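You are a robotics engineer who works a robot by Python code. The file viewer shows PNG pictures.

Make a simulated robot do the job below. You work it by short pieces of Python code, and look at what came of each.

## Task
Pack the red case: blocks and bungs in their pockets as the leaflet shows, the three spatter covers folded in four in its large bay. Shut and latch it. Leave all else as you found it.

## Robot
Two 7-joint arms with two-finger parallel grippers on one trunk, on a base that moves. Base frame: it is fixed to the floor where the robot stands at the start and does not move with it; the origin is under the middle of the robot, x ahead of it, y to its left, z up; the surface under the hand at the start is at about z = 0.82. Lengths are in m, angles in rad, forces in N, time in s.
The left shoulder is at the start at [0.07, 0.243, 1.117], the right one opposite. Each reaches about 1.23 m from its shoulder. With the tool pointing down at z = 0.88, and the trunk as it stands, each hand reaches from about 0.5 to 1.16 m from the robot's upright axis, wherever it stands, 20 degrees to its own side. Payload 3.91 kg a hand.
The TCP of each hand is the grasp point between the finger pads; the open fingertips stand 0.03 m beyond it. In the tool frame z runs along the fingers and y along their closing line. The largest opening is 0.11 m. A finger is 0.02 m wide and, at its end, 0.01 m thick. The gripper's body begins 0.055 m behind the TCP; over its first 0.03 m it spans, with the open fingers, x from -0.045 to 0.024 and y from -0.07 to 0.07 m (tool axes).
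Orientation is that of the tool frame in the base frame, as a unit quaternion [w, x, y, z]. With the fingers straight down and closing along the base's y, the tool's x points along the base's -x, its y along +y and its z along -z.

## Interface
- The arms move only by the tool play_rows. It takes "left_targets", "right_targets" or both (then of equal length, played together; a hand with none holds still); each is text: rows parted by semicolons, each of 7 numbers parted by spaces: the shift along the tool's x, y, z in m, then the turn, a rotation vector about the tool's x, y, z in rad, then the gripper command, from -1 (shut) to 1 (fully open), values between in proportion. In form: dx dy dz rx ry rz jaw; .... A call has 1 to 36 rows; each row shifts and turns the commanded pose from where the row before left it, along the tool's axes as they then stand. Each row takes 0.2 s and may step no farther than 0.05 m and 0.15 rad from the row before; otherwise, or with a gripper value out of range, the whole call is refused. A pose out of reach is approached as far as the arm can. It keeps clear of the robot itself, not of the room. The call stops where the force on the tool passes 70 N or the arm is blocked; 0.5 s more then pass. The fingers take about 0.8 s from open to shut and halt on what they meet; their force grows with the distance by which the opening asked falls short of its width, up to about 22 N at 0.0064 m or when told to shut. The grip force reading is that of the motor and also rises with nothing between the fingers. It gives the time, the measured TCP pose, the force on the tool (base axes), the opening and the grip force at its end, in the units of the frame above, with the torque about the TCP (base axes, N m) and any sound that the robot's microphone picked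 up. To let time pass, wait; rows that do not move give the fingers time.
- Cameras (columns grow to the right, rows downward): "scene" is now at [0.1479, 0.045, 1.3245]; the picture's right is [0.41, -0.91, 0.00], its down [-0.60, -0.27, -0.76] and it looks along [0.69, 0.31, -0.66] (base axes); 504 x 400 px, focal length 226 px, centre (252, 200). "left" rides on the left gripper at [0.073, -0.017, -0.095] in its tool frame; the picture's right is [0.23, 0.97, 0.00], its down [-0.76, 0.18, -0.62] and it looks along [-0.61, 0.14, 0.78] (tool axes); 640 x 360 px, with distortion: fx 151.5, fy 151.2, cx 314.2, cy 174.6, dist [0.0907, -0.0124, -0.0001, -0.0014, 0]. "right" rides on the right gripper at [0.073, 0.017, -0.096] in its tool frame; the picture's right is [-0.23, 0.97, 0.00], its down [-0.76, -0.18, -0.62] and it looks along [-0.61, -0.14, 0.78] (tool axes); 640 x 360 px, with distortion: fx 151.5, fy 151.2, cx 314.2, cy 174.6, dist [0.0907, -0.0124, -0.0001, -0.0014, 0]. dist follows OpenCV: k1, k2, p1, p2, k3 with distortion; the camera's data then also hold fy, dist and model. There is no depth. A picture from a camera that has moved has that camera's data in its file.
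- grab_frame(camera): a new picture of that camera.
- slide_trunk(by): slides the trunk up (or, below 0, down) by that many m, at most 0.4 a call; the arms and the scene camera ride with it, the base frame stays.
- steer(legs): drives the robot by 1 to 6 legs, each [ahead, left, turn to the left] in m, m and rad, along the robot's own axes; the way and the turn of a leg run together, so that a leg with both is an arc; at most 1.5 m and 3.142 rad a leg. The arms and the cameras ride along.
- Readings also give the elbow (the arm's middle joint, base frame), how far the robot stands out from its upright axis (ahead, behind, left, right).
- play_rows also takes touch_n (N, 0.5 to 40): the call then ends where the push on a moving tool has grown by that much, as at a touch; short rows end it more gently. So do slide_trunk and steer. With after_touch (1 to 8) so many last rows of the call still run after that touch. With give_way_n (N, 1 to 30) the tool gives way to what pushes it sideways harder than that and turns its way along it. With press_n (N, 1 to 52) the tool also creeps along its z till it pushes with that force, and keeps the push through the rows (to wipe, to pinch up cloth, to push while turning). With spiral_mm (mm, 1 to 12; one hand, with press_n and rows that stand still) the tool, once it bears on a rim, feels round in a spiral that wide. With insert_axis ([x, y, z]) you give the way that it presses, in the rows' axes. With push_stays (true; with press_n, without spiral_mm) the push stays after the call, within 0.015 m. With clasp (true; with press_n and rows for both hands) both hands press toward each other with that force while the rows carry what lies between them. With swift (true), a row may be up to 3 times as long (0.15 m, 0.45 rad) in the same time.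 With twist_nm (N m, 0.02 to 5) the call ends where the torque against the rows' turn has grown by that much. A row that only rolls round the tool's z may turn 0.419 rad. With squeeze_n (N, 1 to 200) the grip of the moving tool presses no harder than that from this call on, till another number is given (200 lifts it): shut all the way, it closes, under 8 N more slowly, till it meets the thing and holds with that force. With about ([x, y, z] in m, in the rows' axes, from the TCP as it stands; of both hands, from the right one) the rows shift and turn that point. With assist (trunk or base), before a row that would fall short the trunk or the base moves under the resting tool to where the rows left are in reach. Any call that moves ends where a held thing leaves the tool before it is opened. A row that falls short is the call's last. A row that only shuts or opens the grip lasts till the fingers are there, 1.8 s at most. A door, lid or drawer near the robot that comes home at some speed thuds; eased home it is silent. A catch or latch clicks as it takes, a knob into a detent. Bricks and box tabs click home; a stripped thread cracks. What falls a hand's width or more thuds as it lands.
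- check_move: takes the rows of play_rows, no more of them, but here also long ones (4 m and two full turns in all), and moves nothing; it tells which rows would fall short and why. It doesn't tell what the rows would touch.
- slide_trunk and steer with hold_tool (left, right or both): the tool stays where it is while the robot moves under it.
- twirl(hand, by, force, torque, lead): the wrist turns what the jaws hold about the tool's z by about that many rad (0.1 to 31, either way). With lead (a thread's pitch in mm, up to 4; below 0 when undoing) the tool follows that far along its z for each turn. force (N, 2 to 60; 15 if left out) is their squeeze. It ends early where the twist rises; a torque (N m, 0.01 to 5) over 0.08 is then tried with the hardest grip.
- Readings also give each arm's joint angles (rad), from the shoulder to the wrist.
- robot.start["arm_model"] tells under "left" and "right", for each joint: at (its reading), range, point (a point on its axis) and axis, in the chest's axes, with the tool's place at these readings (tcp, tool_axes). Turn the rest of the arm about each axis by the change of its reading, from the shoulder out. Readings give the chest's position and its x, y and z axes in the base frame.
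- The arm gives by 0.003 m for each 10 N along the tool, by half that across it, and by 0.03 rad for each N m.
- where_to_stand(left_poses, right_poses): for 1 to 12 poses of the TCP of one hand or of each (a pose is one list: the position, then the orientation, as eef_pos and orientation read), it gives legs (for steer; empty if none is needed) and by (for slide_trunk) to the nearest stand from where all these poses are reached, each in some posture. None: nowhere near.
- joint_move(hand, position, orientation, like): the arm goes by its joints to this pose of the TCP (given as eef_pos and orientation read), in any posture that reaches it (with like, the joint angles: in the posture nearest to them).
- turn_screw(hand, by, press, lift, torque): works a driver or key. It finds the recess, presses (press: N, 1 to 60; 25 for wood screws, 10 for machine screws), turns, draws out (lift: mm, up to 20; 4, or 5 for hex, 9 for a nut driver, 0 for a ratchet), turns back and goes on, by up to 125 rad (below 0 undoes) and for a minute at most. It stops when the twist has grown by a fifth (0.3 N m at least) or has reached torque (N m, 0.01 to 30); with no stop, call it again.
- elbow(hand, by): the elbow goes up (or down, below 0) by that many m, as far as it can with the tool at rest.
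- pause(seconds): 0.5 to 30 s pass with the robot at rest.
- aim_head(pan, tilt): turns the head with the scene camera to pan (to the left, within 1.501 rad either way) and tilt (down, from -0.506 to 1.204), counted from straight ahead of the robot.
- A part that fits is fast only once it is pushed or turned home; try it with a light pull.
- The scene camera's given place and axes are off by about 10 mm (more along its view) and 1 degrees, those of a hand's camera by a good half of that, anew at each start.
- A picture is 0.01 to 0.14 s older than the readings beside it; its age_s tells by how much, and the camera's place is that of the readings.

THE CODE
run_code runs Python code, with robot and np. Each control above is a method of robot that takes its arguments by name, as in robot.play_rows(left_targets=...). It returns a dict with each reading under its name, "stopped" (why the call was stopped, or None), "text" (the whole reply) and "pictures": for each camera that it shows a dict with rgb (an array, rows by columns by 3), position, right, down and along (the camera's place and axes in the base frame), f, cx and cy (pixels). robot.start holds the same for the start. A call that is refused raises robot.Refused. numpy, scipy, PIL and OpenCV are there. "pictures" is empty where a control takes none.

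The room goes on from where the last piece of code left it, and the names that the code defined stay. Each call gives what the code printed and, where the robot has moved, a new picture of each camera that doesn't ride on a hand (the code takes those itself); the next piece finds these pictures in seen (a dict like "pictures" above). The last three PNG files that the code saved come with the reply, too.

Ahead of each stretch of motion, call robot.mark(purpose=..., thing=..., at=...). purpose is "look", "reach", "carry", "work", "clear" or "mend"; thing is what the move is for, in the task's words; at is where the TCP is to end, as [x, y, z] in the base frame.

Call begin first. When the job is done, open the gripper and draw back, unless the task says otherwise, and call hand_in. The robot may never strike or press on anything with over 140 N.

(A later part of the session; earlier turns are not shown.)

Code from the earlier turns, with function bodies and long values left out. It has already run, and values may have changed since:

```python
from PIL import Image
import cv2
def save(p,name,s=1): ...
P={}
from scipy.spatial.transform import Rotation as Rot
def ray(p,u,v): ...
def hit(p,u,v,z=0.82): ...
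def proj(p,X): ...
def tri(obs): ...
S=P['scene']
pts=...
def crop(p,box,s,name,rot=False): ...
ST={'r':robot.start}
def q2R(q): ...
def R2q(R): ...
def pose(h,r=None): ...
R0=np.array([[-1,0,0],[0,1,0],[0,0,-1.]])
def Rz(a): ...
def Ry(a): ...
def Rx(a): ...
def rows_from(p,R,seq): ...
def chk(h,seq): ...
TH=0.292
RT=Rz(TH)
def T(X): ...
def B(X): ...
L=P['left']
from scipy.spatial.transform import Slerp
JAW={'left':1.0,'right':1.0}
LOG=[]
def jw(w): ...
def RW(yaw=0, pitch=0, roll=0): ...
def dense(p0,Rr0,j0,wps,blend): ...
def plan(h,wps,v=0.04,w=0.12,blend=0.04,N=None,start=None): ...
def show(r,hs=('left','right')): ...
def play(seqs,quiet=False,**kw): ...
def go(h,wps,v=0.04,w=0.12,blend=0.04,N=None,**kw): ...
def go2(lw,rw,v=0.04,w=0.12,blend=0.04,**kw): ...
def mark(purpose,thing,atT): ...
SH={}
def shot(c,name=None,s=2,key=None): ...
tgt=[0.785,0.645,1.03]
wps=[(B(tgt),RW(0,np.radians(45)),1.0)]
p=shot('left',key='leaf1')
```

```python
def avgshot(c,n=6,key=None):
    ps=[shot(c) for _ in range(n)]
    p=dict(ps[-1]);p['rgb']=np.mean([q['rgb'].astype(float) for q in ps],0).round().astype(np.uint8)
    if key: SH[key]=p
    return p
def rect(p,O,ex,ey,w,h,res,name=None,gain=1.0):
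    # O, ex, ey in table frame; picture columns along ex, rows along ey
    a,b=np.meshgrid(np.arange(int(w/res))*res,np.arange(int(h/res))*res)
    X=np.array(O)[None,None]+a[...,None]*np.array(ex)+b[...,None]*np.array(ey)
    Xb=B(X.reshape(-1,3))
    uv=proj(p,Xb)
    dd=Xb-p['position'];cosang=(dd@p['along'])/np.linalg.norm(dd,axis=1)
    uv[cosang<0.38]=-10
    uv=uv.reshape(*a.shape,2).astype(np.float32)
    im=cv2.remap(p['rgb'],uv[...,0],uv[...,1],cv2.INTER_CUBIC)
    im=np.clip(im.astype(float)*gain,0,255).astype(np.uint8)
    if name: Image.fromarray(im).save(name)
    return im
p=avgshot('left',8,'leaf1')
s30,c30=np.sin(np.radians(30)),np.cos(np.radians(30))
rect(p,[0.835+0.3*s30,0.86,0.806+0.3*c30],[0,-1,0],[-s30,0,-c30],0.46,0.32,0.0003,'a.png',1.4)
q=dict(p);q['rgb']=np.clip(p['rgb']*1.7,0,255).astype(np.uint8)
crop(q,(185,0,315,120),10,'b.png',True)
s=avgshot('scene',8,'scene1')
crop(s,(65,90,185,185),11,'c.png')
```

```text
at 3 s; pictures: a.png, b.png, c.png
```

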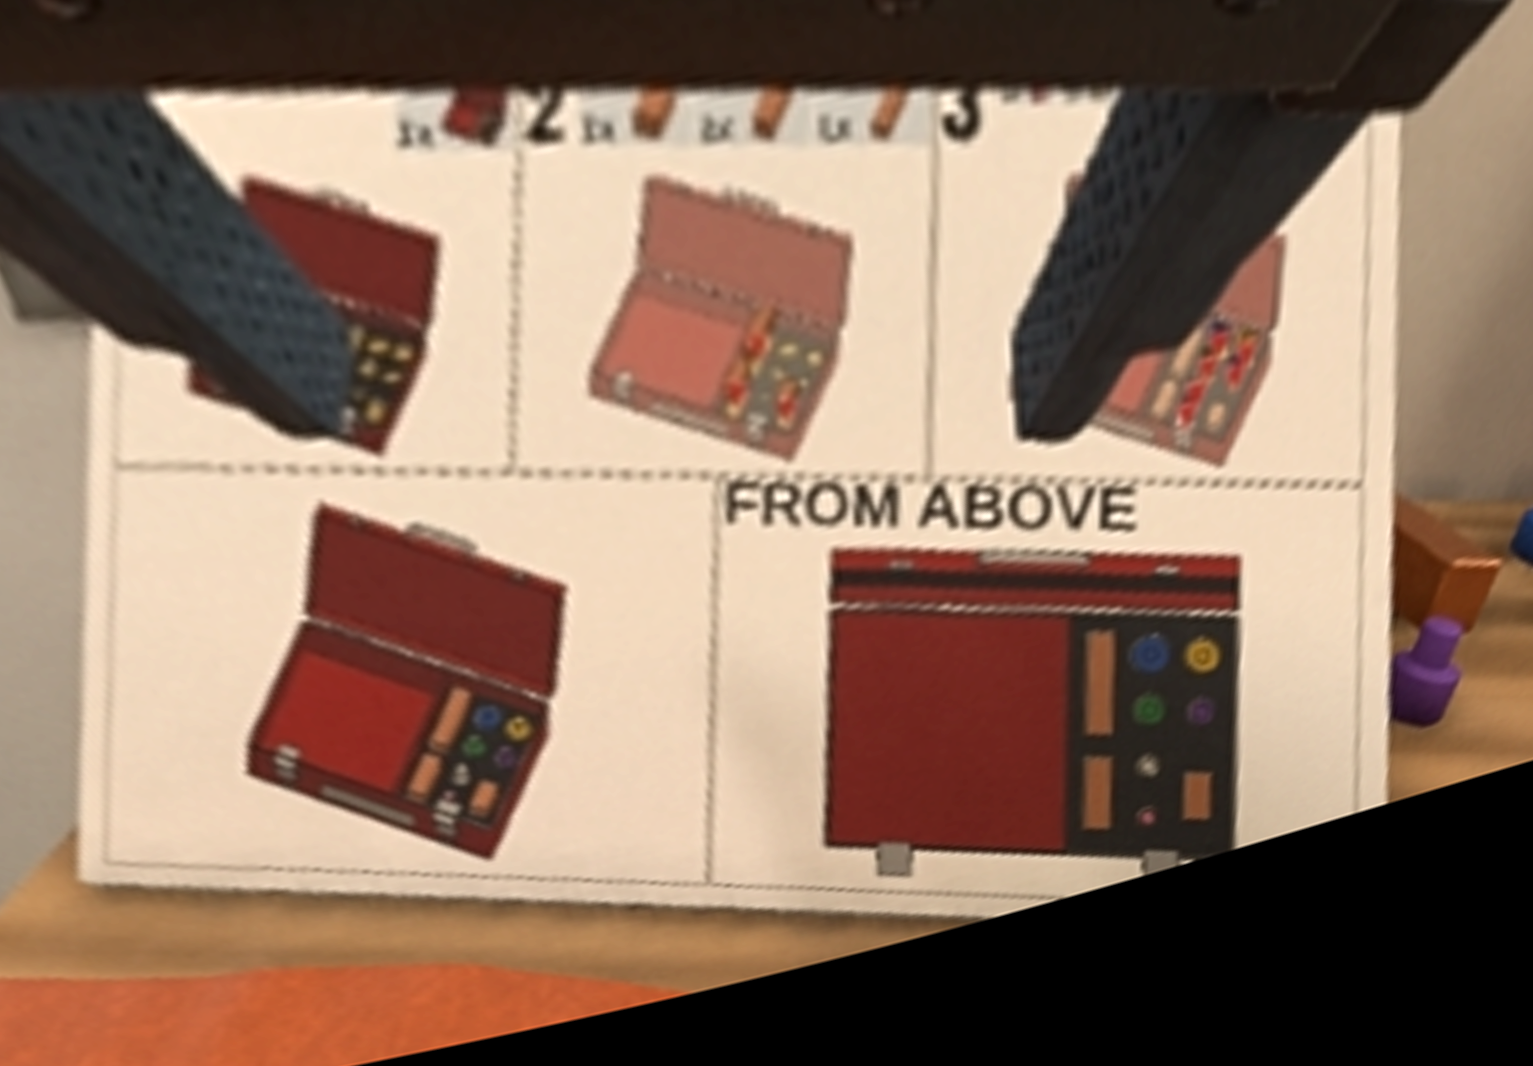

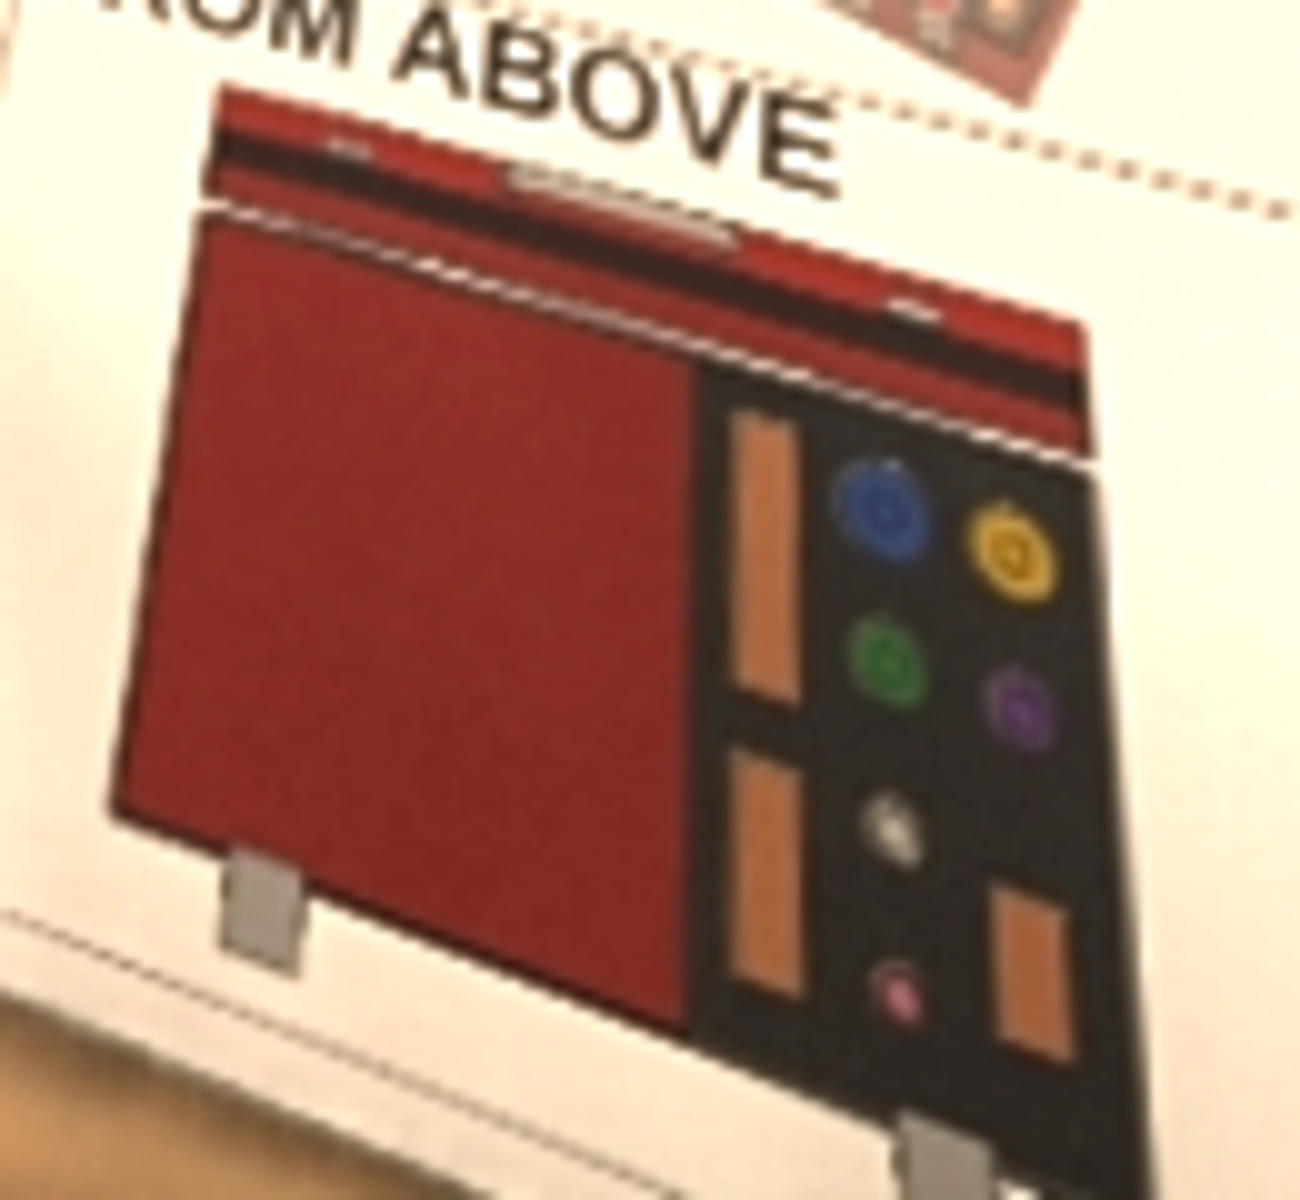

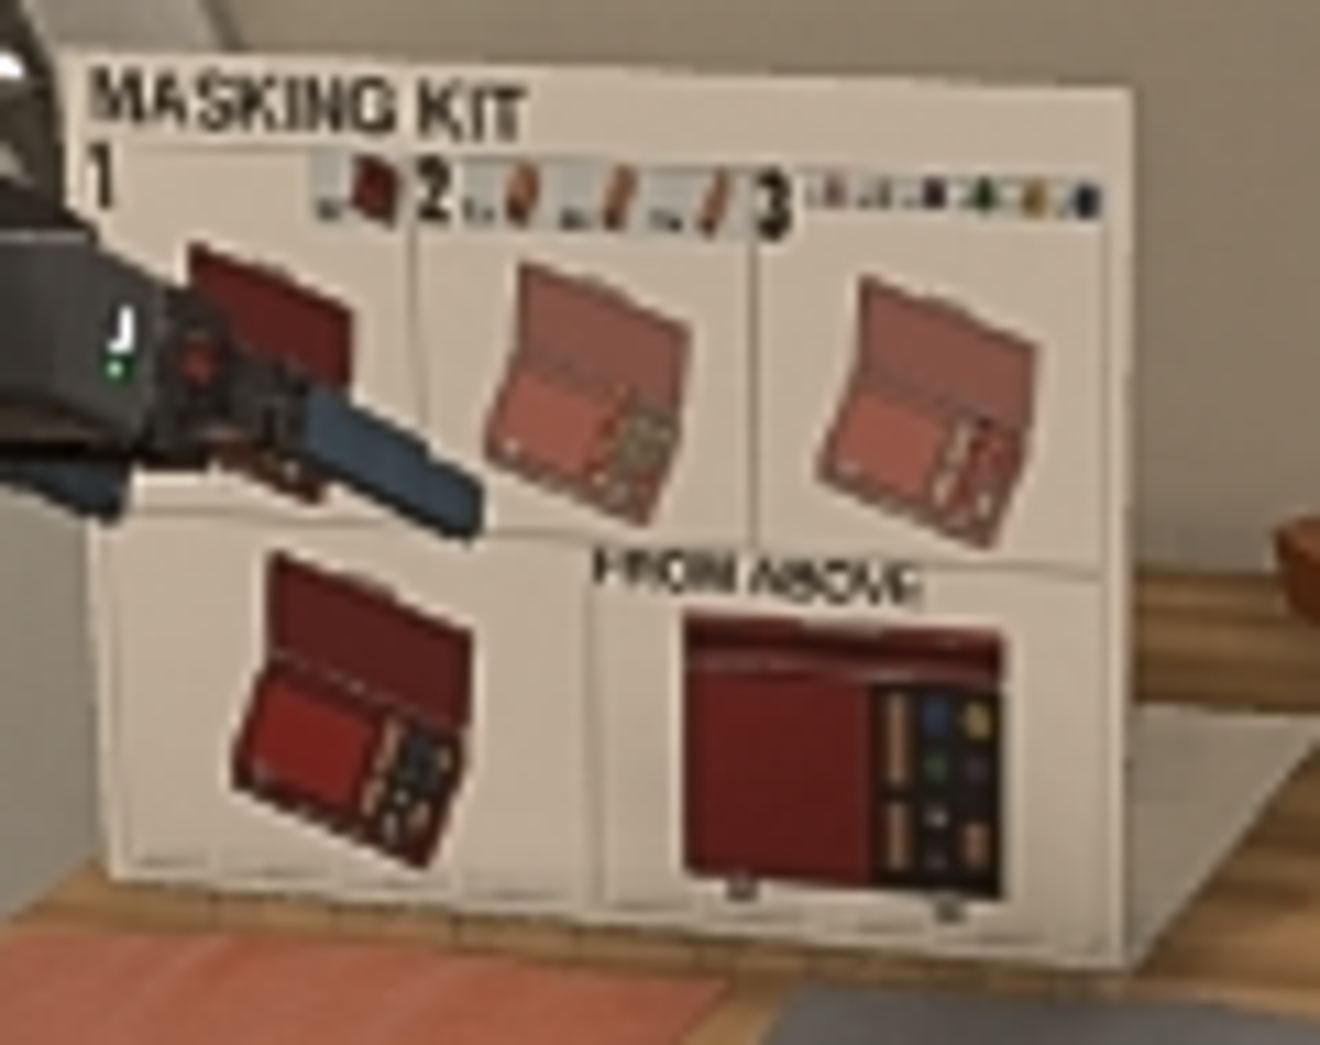

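```python
print(ST['r']['stands out'],ST['r']['left_elbow'])
s=SH['scene1']
crop(s,(160,120,400,290),6,'b.png')
robot.mark(purpose='look',thing='free floor left of the table',at=[float(x) for x in pose('left')[0]])
r=robot.aim_head(pan=1.1,tilt=0.6);ST['r']=r
p=shot('scene','a.png',2.5)
```

```text
[0.79, 0.27, 0.91, 0.47] [-0.029, 0.756, 0.973]
at 5 s; pictures: scene, b.png, a.png
```

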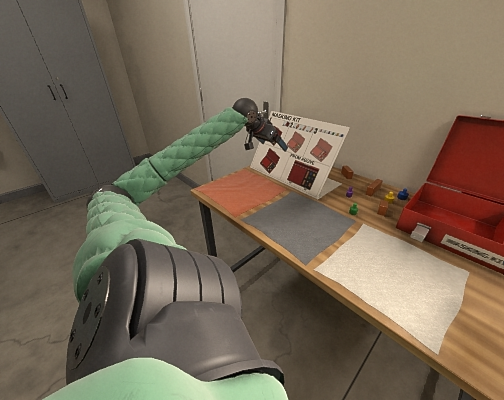

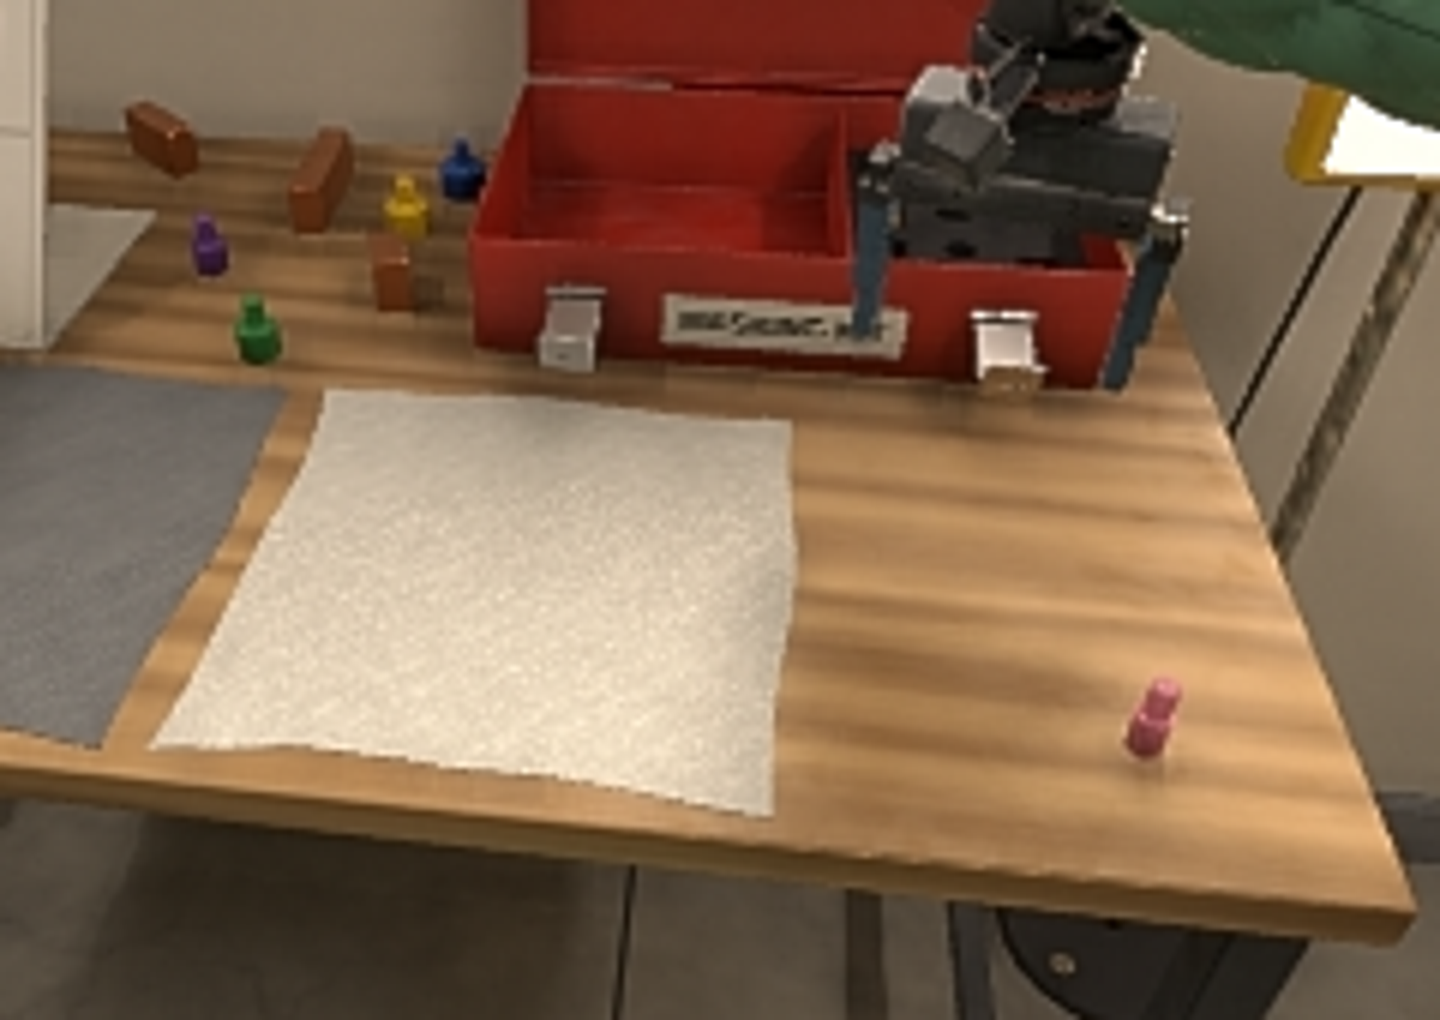

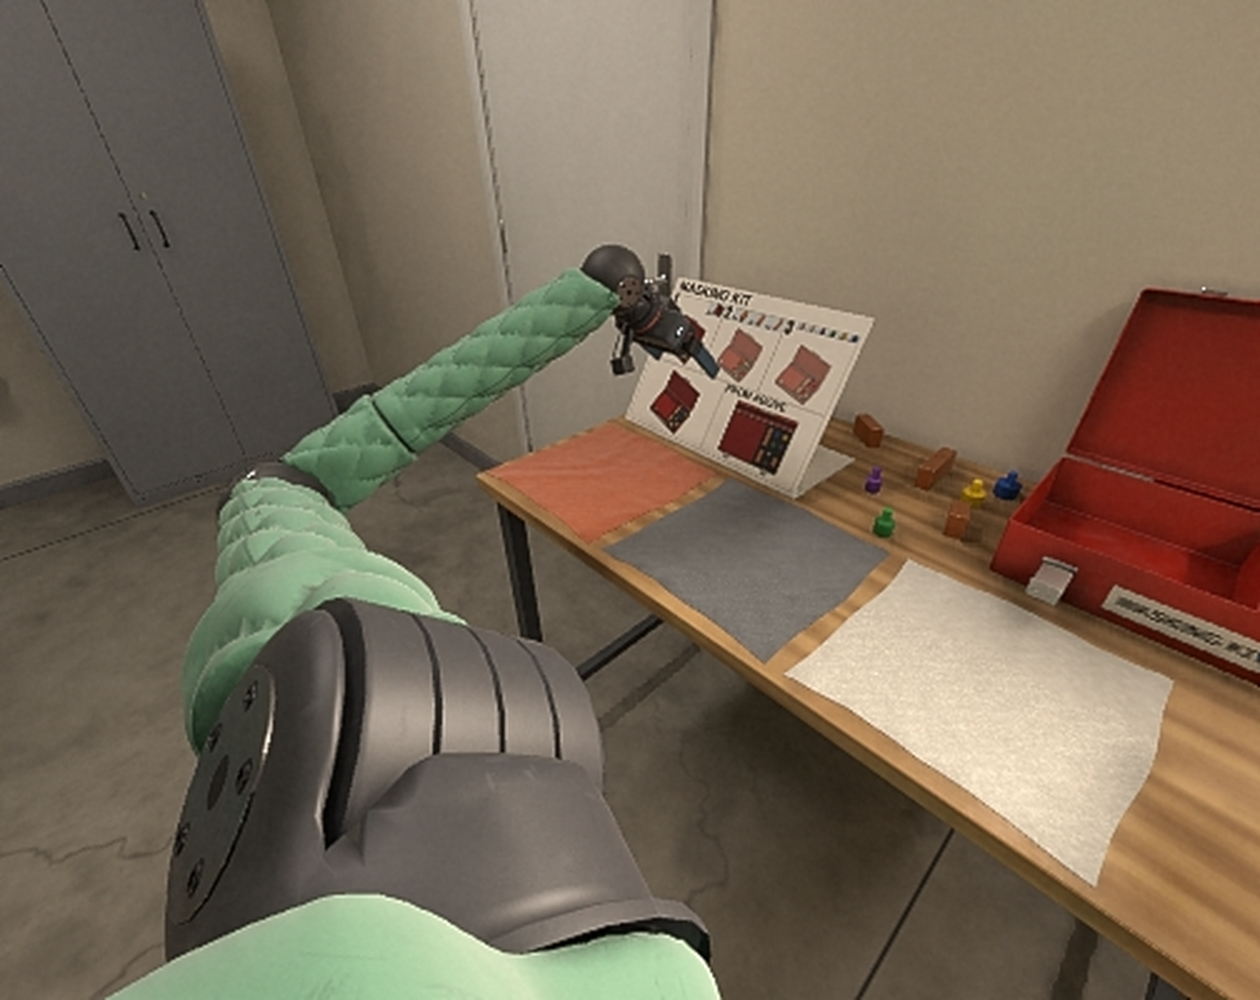

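```python
def leg_to(u0,v0,th):
    x,y,h=ST['r']['robot x, y, heading']
    d=B([u0,v0,0])-np.array([x,y,0]);dth=th-h
    dl=Rz(-(h+dth/2))@d/np.sinc(dth/2/np.pi)
    return [float(dl[0]),float(dl[1]),float(dth)]
mark('reach','blocks',[0.88,0.38,1.12])
r=robot.slide_trunk(by=0.15);ST['r']=r;show(r)
avgshot('right',4,'r_up')
leg=leg_to(0.14,0.30,TH);print(leg)
r=robot.steer(legs=[leg]);ST['r']=r;show(r)
r=robot.aim_head(pan=-0.1,tilt=0.85);ST['r']=r
print(r['robot x, y, heading'],T([*r['robot x, y, heading'][:2],0]),r['stands out'])
s=avgshot('scene',4,'scene2');save(s,'a.png',3)
p=avgshot('right',4,'r2');crop(p,(0,0,640,360),2.4,'b.png',True)
crop(SH['r_up'],(0,0,640,360),2.4,'c.png',True)
```

```text
left T [0.7841 0.644  1.1815] z-axis [ 0.7062  0.0007 -0.708 ] y [0.0036 1.     0.0045] F [ 0.4119 -0.0194  0.    ] w 0.1099 gf 0.1 q [-0.705, 1.185, 1.103, 1.909, 1.183, -1.234, 0.265]
right T [ 0.7344 -0.1333  1.1213] z-axis [-0.0044 -0.0008 -1.    ] y [ 0.2879  0.9577 -0.002 ] F [-0.3543  0.2109 -0.4   ] w 0.1099 gf 0.2 q [1.555, 0.36, -1.456, 1.714, -1.573, 1.677, -1.789]
stopped: None | clock: 7.1
[0.09729866898707058, 0.31678174999277986, 0.289]
left T [0.7026 1.1503 1.1812] z-axis [ 0.6744  0.2077 -0.7085] y [-0.2911  0.9567  0.0033] F [0.1533 0.1627 0.1   ] w 0.1099 gf 0.2 q [-0.703, 1.185, 1.103, 1.908, 1.183, -1.234, 0.264]
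right T [0.8828 0.3927 1.1215] z-axis [-0.0042 -0.0014 -1.    ] y [-0.0071  1.     -0.0014] F [-0.2297  0.2779 -0.2   ] w 0.1099 gf 0.0 q [1.557, 0.36, -1.456, 1.714, -1.573, 1.679, -1.789]
stopped: None | clock: 10.5
[0.0521, 0.3342, 0.294] [0.1461 0.3051 0.    ] [0.79, 0.27, 0.91, 0.47]
at 12 s; pictures: scene, a.png, b.png, c.png
```

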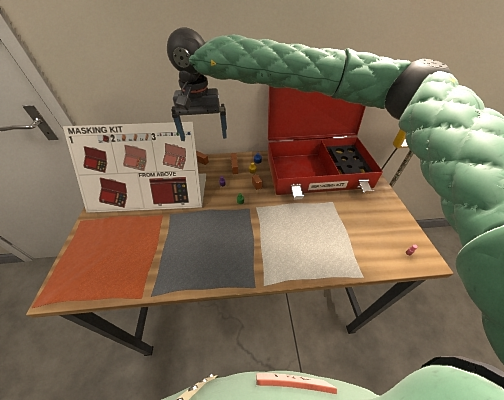

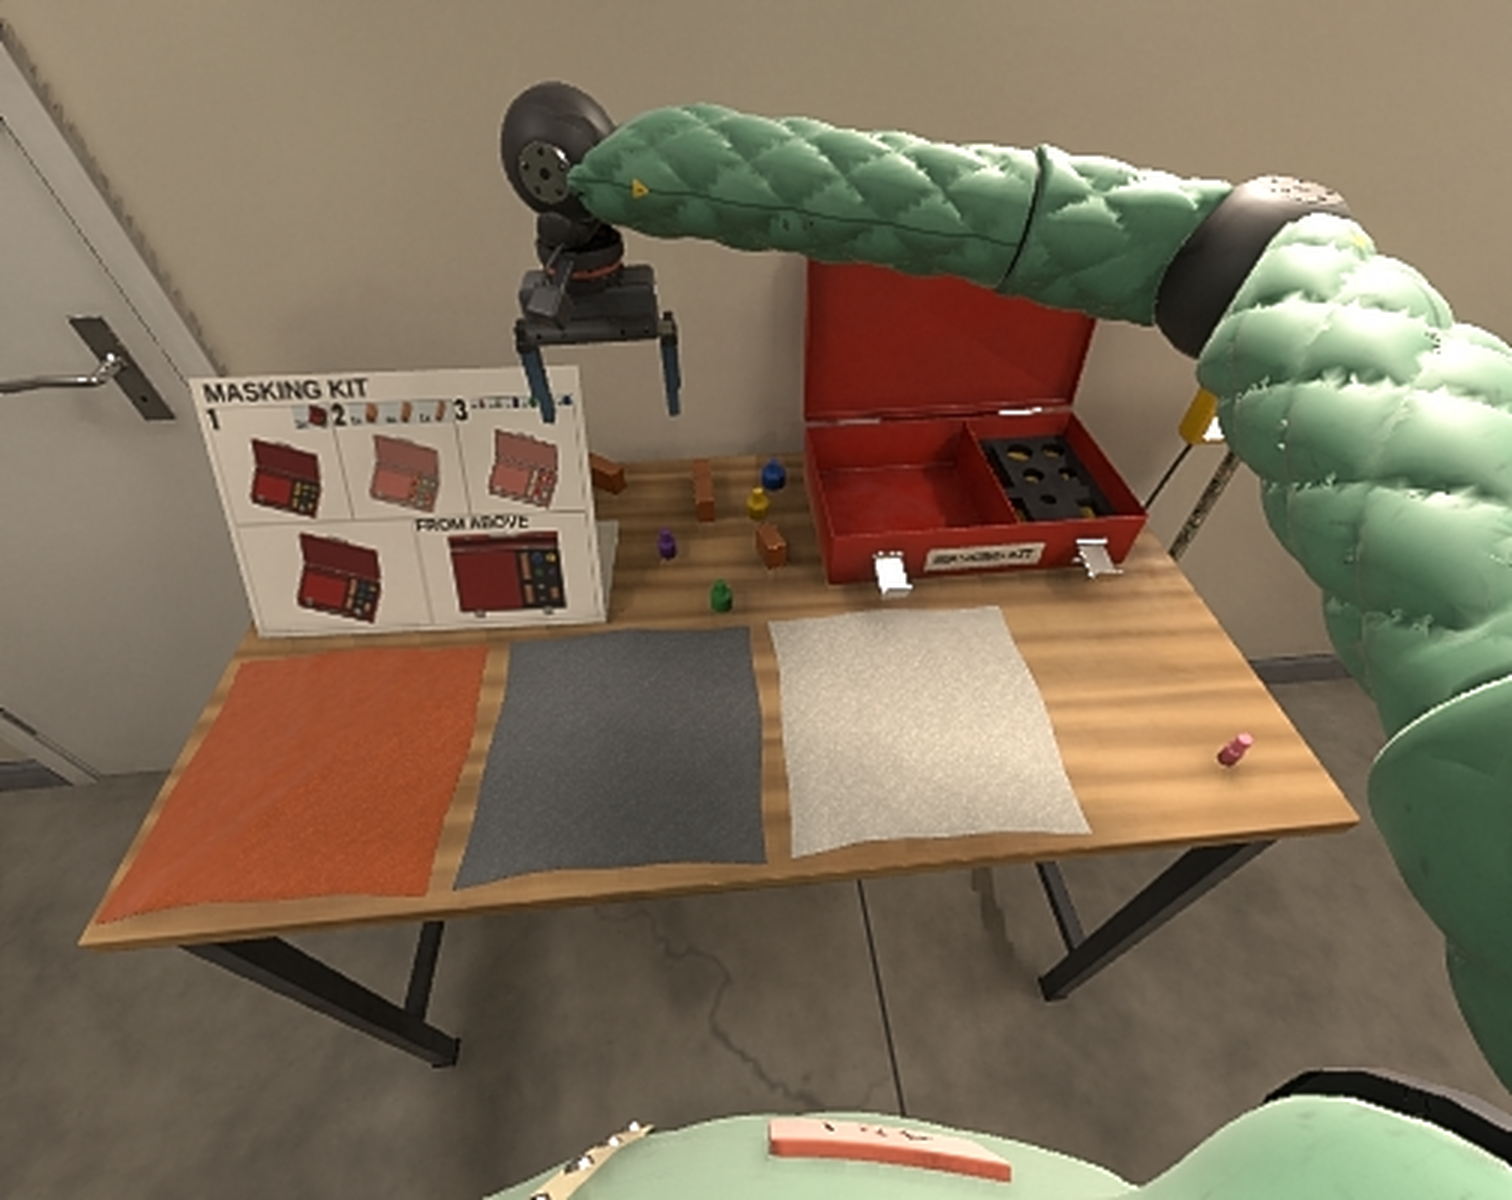

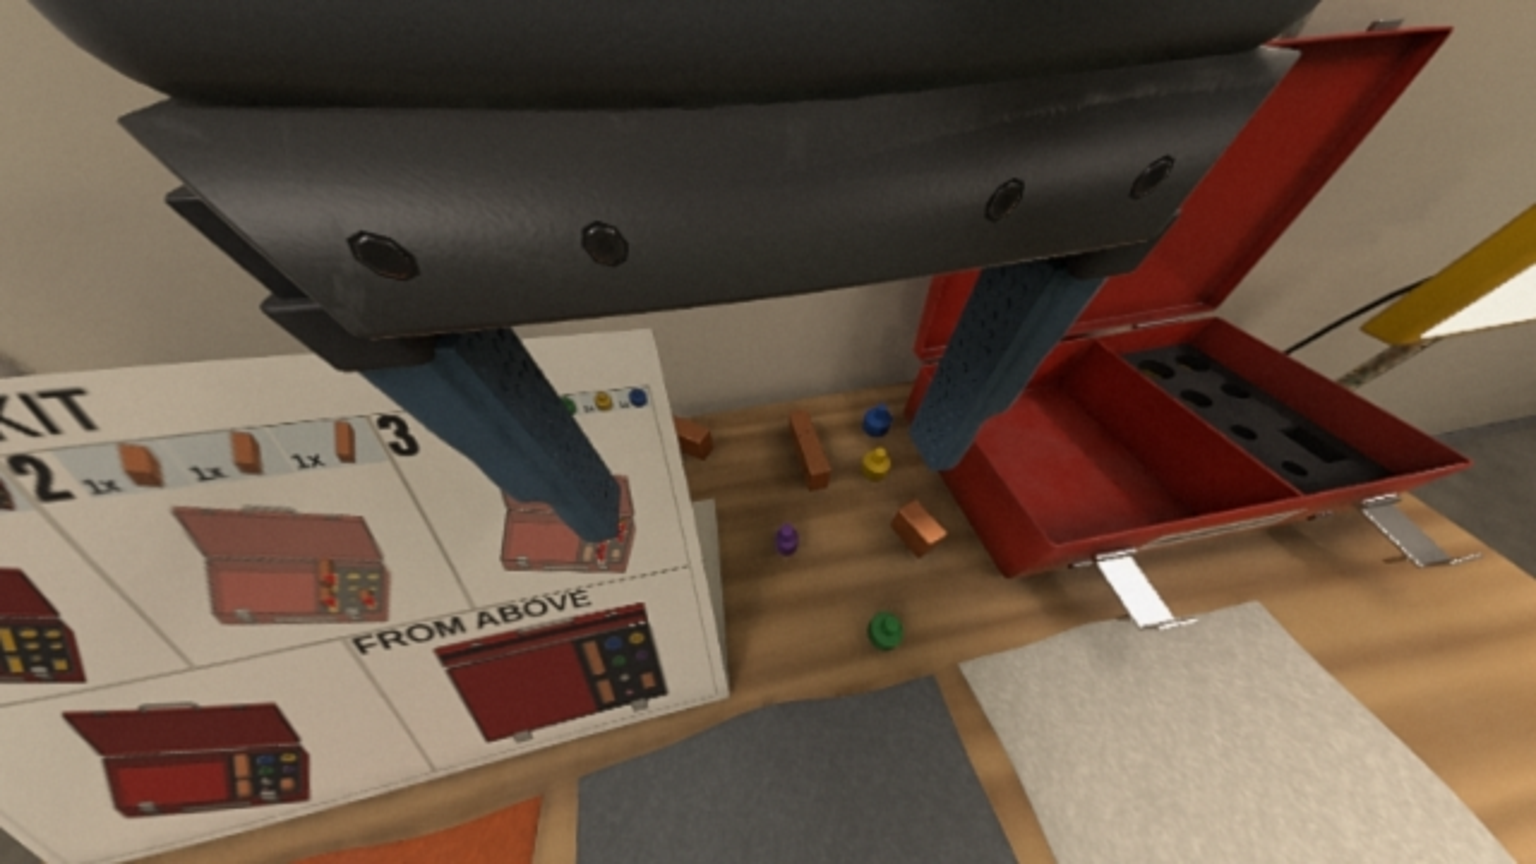

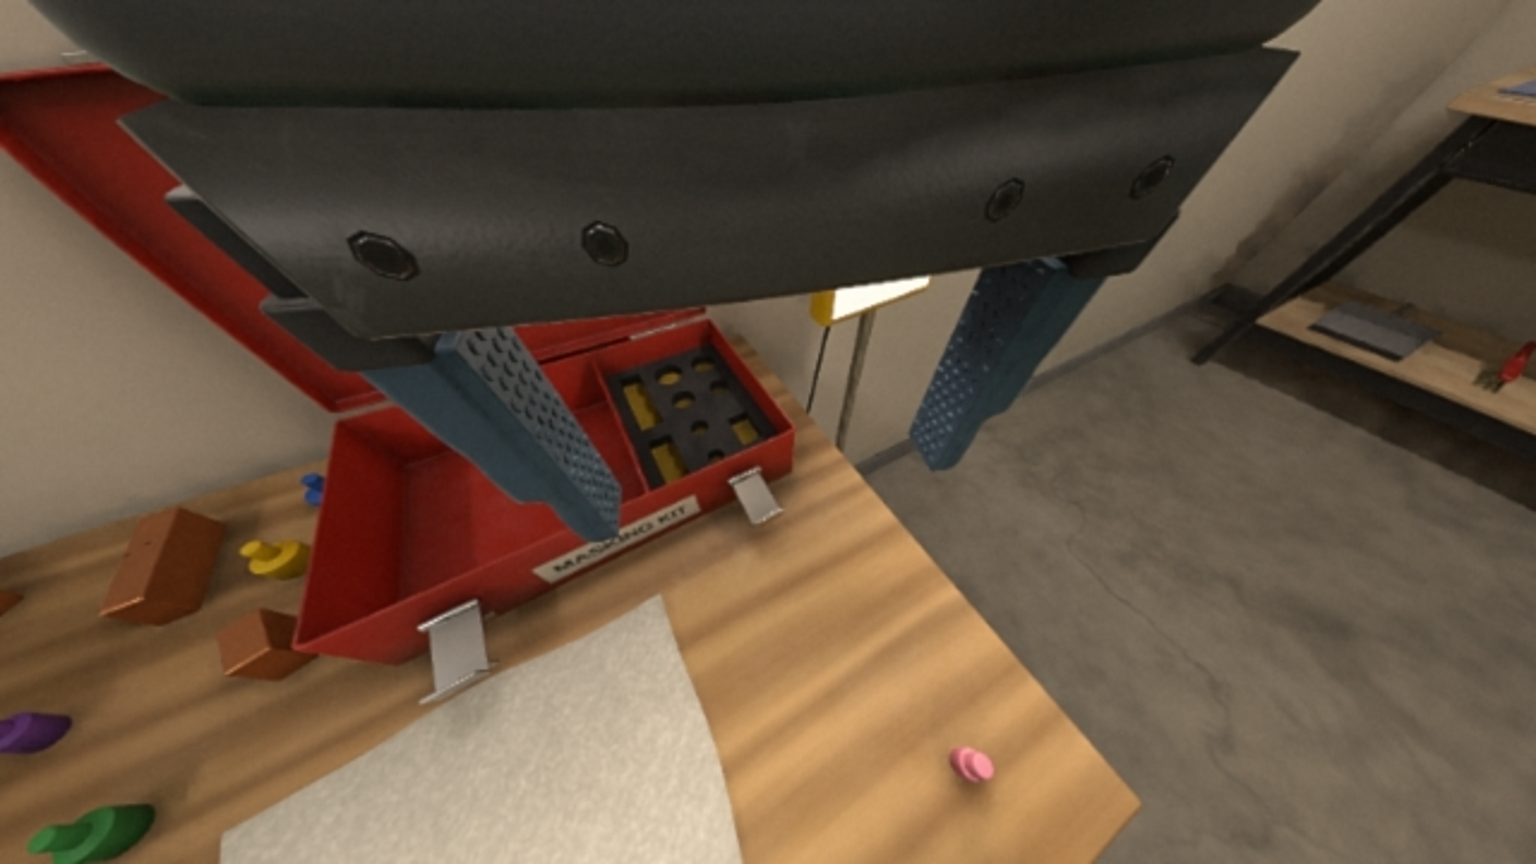

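```python
from PIL import ImageDraw
def zoom(p,cx,cy,half,s,marks=(),gain=1.0,grid=5):
    x0,y0=int(round(cx-half)),int(round(cy-half))
    a=np.clip(p['rgb'].astype(float)*gain,0,255).astype(np.uint8)
    im=Image.fromarray(a).crop((x0,y0,x0+2*half,y0+2*half)).resize((2*half*s,2*half*s),Image.BICUBIC)
    d=ImageDraw.Draw(im)
    for k in range(0,2*half):
        if (x0+k)%grid==0:
            X=(k+.5)*s;d.line([X,0,X,6],fill=(255,255,0))
            if (x0+k)%(2*grid)==0:d.text((X-8,8),str(x0+k),fill=(255,255,0))
        if (y0+k)%grid==0:
            Y=(k+.5)*s;d.line([0,Y,6,Y],fill=(255,255,0))
            if (y0+k)%(2*grid)==0:d.text((8,Y-5),str(y0+k),fill=(255,255,0))
    for (u,v) in marks:
        X,Y=(u-x0+.5)*s,(v-y0+.5)*s
        d.line([X-5,Y,X+5,Y],fill=(0,255,0));d.line([X,Y-5,X,Y+5],fill=(0,255,0))
    return im
def sheet(ims,name,cols=3):
    w=max(i.width for i in ims);h=max(i.height for i in ims);rows=(len(ims)+cols-1)//cols
    o=Image.new('RGB',(cols*(w+4),rows*(h+4)))
    for k,i in enumerate(ims):o.paste(i,((k%cols)*(w+4),(k//cols)*(h+4)))
    o.save(name)
p=SH['r2'];tp,tR=p['tcp']
print('cam in tool',tR.T@(p['position']-tp),tR.T@p['right'],tR.T@p['down'],tR.T@p['along'])
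ims=[]
for sy in (-1,1):
    X=[tp+tR@np.array([x,sy*y,z]) for x in(-.01,.01) for y in(.055,.065) for z in (.03,0.0)]
    uv=proj(p,X);print(uv)
    ims.append(zoom(p,*uv.mean(0),40,9,uv,1.6))
p=SH['r_up'];tp,tR=p['tcp']
for sy in (-1,1):
    X=[tp+tR@np.array([x,sy*y,z]) for x in(-.01,.01) for y in(.055,.065) for z in (.03,0.0)]
    uv=proj(p,X)
    ims.append(zoom(p,*uv.mean(0),40,9,uv,1.6))
sheet(ims,'a.png',2)
```

```text
cam in tool [ 0.0726  0.0171 -0.0951] [-0.2293  0.9734 -0.0022] [-0.761  -0.1806 -0.623 ] [-0.6068 -0.1413  0.7822]
[[264.284  172.6605]
 [255.3677 193.6152]
 [255.1606 174.405 ]
 [244.6042 195.5621]
 [255.0264 156.484 ]
 [243.4771 176.4387]
 [245.13   158.4679]
 [231.6241 178.6877]]
[[373.9948 151.0794]
 [386.0974 170.4942]
 [385.5583 148.7425]
 [400.3152 168.0358]
 [374.4429 130.7834]
 [387.8759 148.0532]
 [387.1878 127.8558]
 [403.875  144.7988]]
at 12 s; pictures: a.png
```

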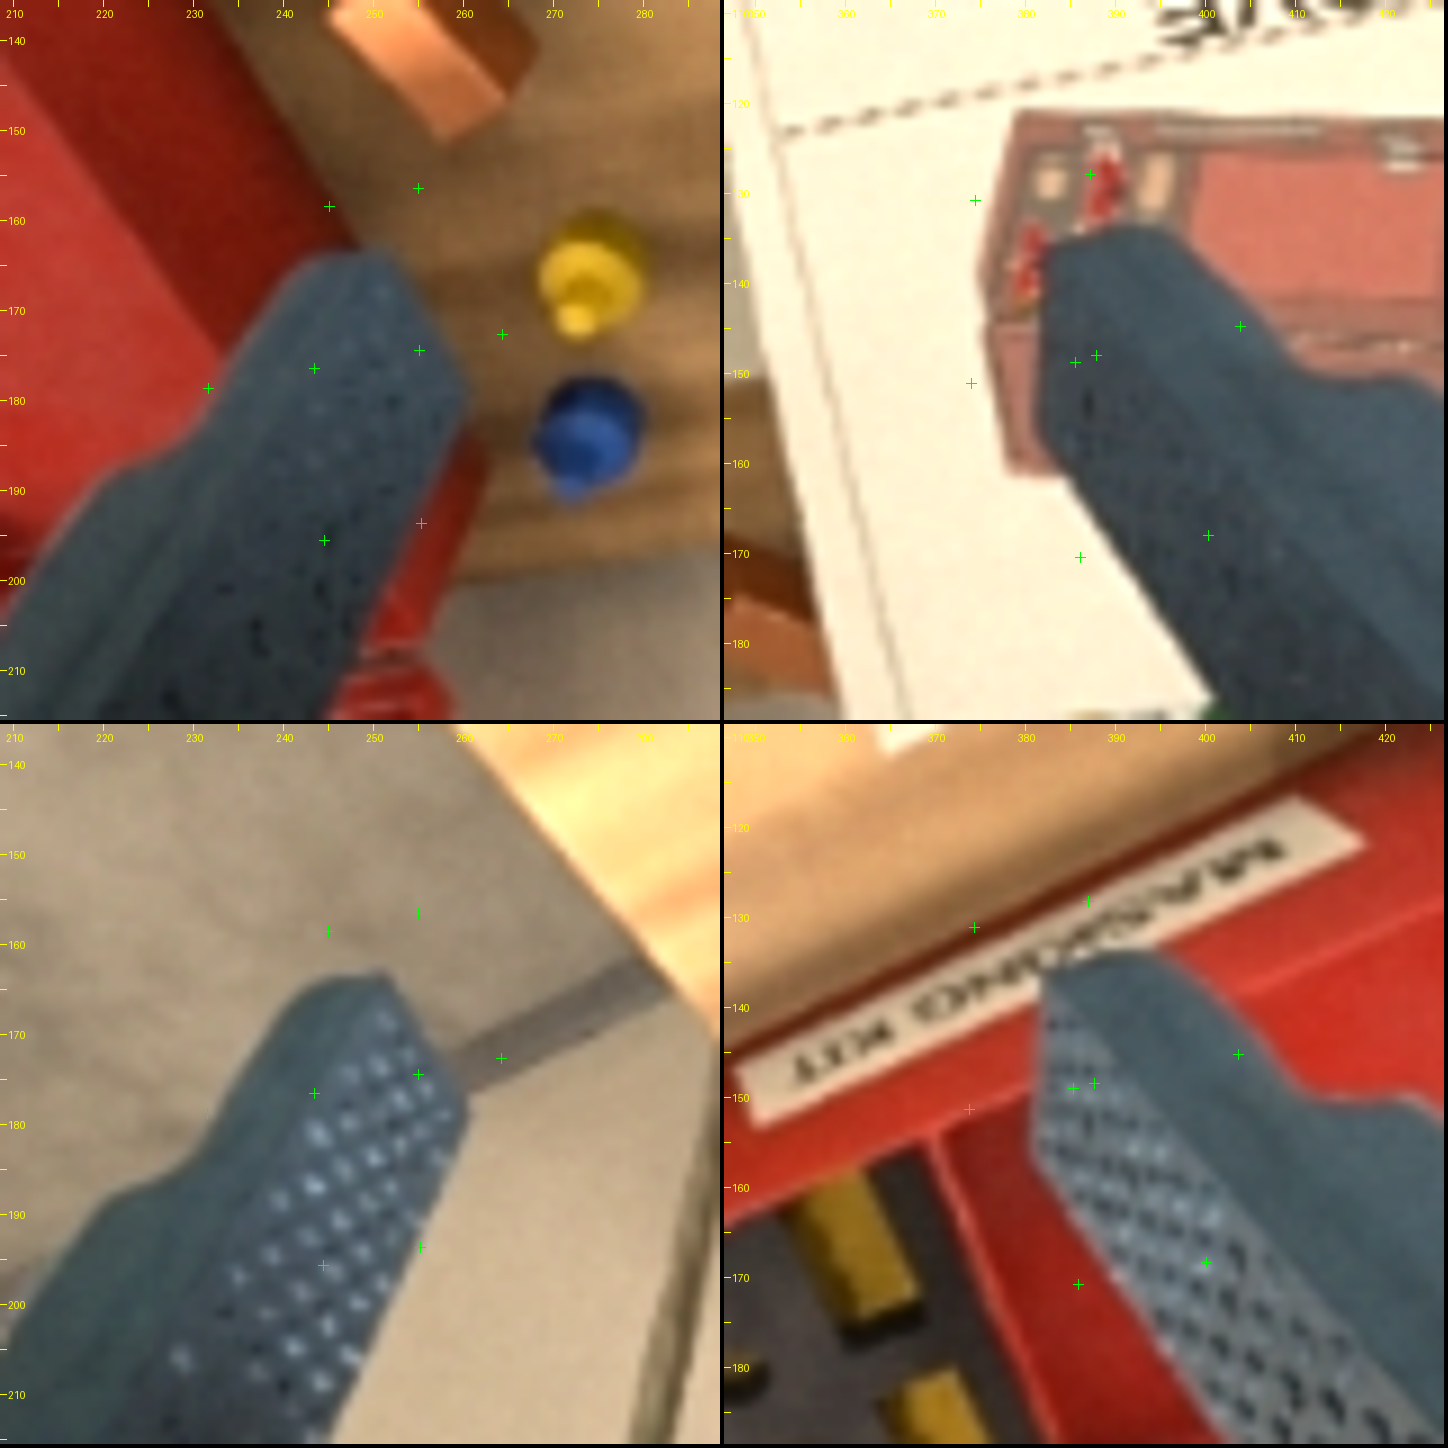

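```python
P['right']['tcp']=pose('right',robot.start);P['left']['tcp']=pose('left',robot.start)
SH['r0']=P['right'];SH['l0']=P['left'];SH['scene0']=P['scene']
def up(u,v): return (640-u/2.4-.5,360-v/2.4-.5)   # from the rotated 2.4x pictures
def s3(u,v): return (u/3-.5,v/3-.5)
def h2(u,v): return (u/2-.5,v/2-.5)
OBS={
'w_fr':{'r0':h2(773,272),'r_up':up(662,595),'r2':up(1262,601),'scene1':s3(874,571),'scene2':s3(999,607)},
'w_fl':{'r_up':up(222,833),'r2':up(960,664),'scene1':s3(642,556),'scene2':s3(768,622)},
'c_tfl':{'r_up':up(294,648),'r2':up(1058,548),'scene1':s3(715,478),'scene2':s3(829,537)},
'c_tfr':{'r0':h2(613,470),'r_up':up(794,429),'r2':up(1472,463),'scene2':s3(1147,515),'l0':h2(58,507)},
't_fr':{'r0':h2(102,10),'r_up':up(1141,803),'scene1':s3(1186,815),'scene2':s3(1358,820)},
'pink':{'r0':h2(312,54),'r_up':up(982,768),'scene1':s3(1062,706),'scene2':s3(1245,739)},
'lab_tl':{'r0':h2(958,321),'r_up':up(532,570),'scene1':s3(810,508),'scene2':s3(926,550)},
'lab_br':{'r0':h2(724,368),'r_up':up(700,514),'scene1':s3(932,540),'scene2':s3(1036,563)},
'g_fr':{'r2':up(933,676),'scene1':s3(625,556),'scene2':s3(749,626)},
'lf_br':{'r2':up(729,697),'scene1':s3(501,534),'scene2':s3(607,622)},
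'lf_tr':{'r2':up(652,329),'scene1':s3(503,295),'scene2':s3(578,365)},
'c_tbr':{'r_up':up(709,320),'r2':up(1218,317),'scene2':s3(1072,415)},
}
def sheet_obs(keys,name,half=10,s=10,cols=7,only=None):
    ims=[]
    for k in keys:
        for v,uv in OBS[k].items():
            if only and v not in only: continue
            im=zoom(SH[v],uv[0],uv[1],half,s,[uv],1.3,grid=2 if half<=6 else 5)
            ImageDraw.Draw(im).text((30,im.height-14),'%s %s %.1f %.1f'%(k,v,*uv),fill=(0,255,255))
            ims.append(im)
    sheet(ims,name,cols)
ks=list(OBS)
sheet_obs(ks[:6],'a.png',8,13,7);sheet_obs(ks[6:],'b.png',8,13,7)
```

```text
at 12 s; pictures: a.png, b.png
```

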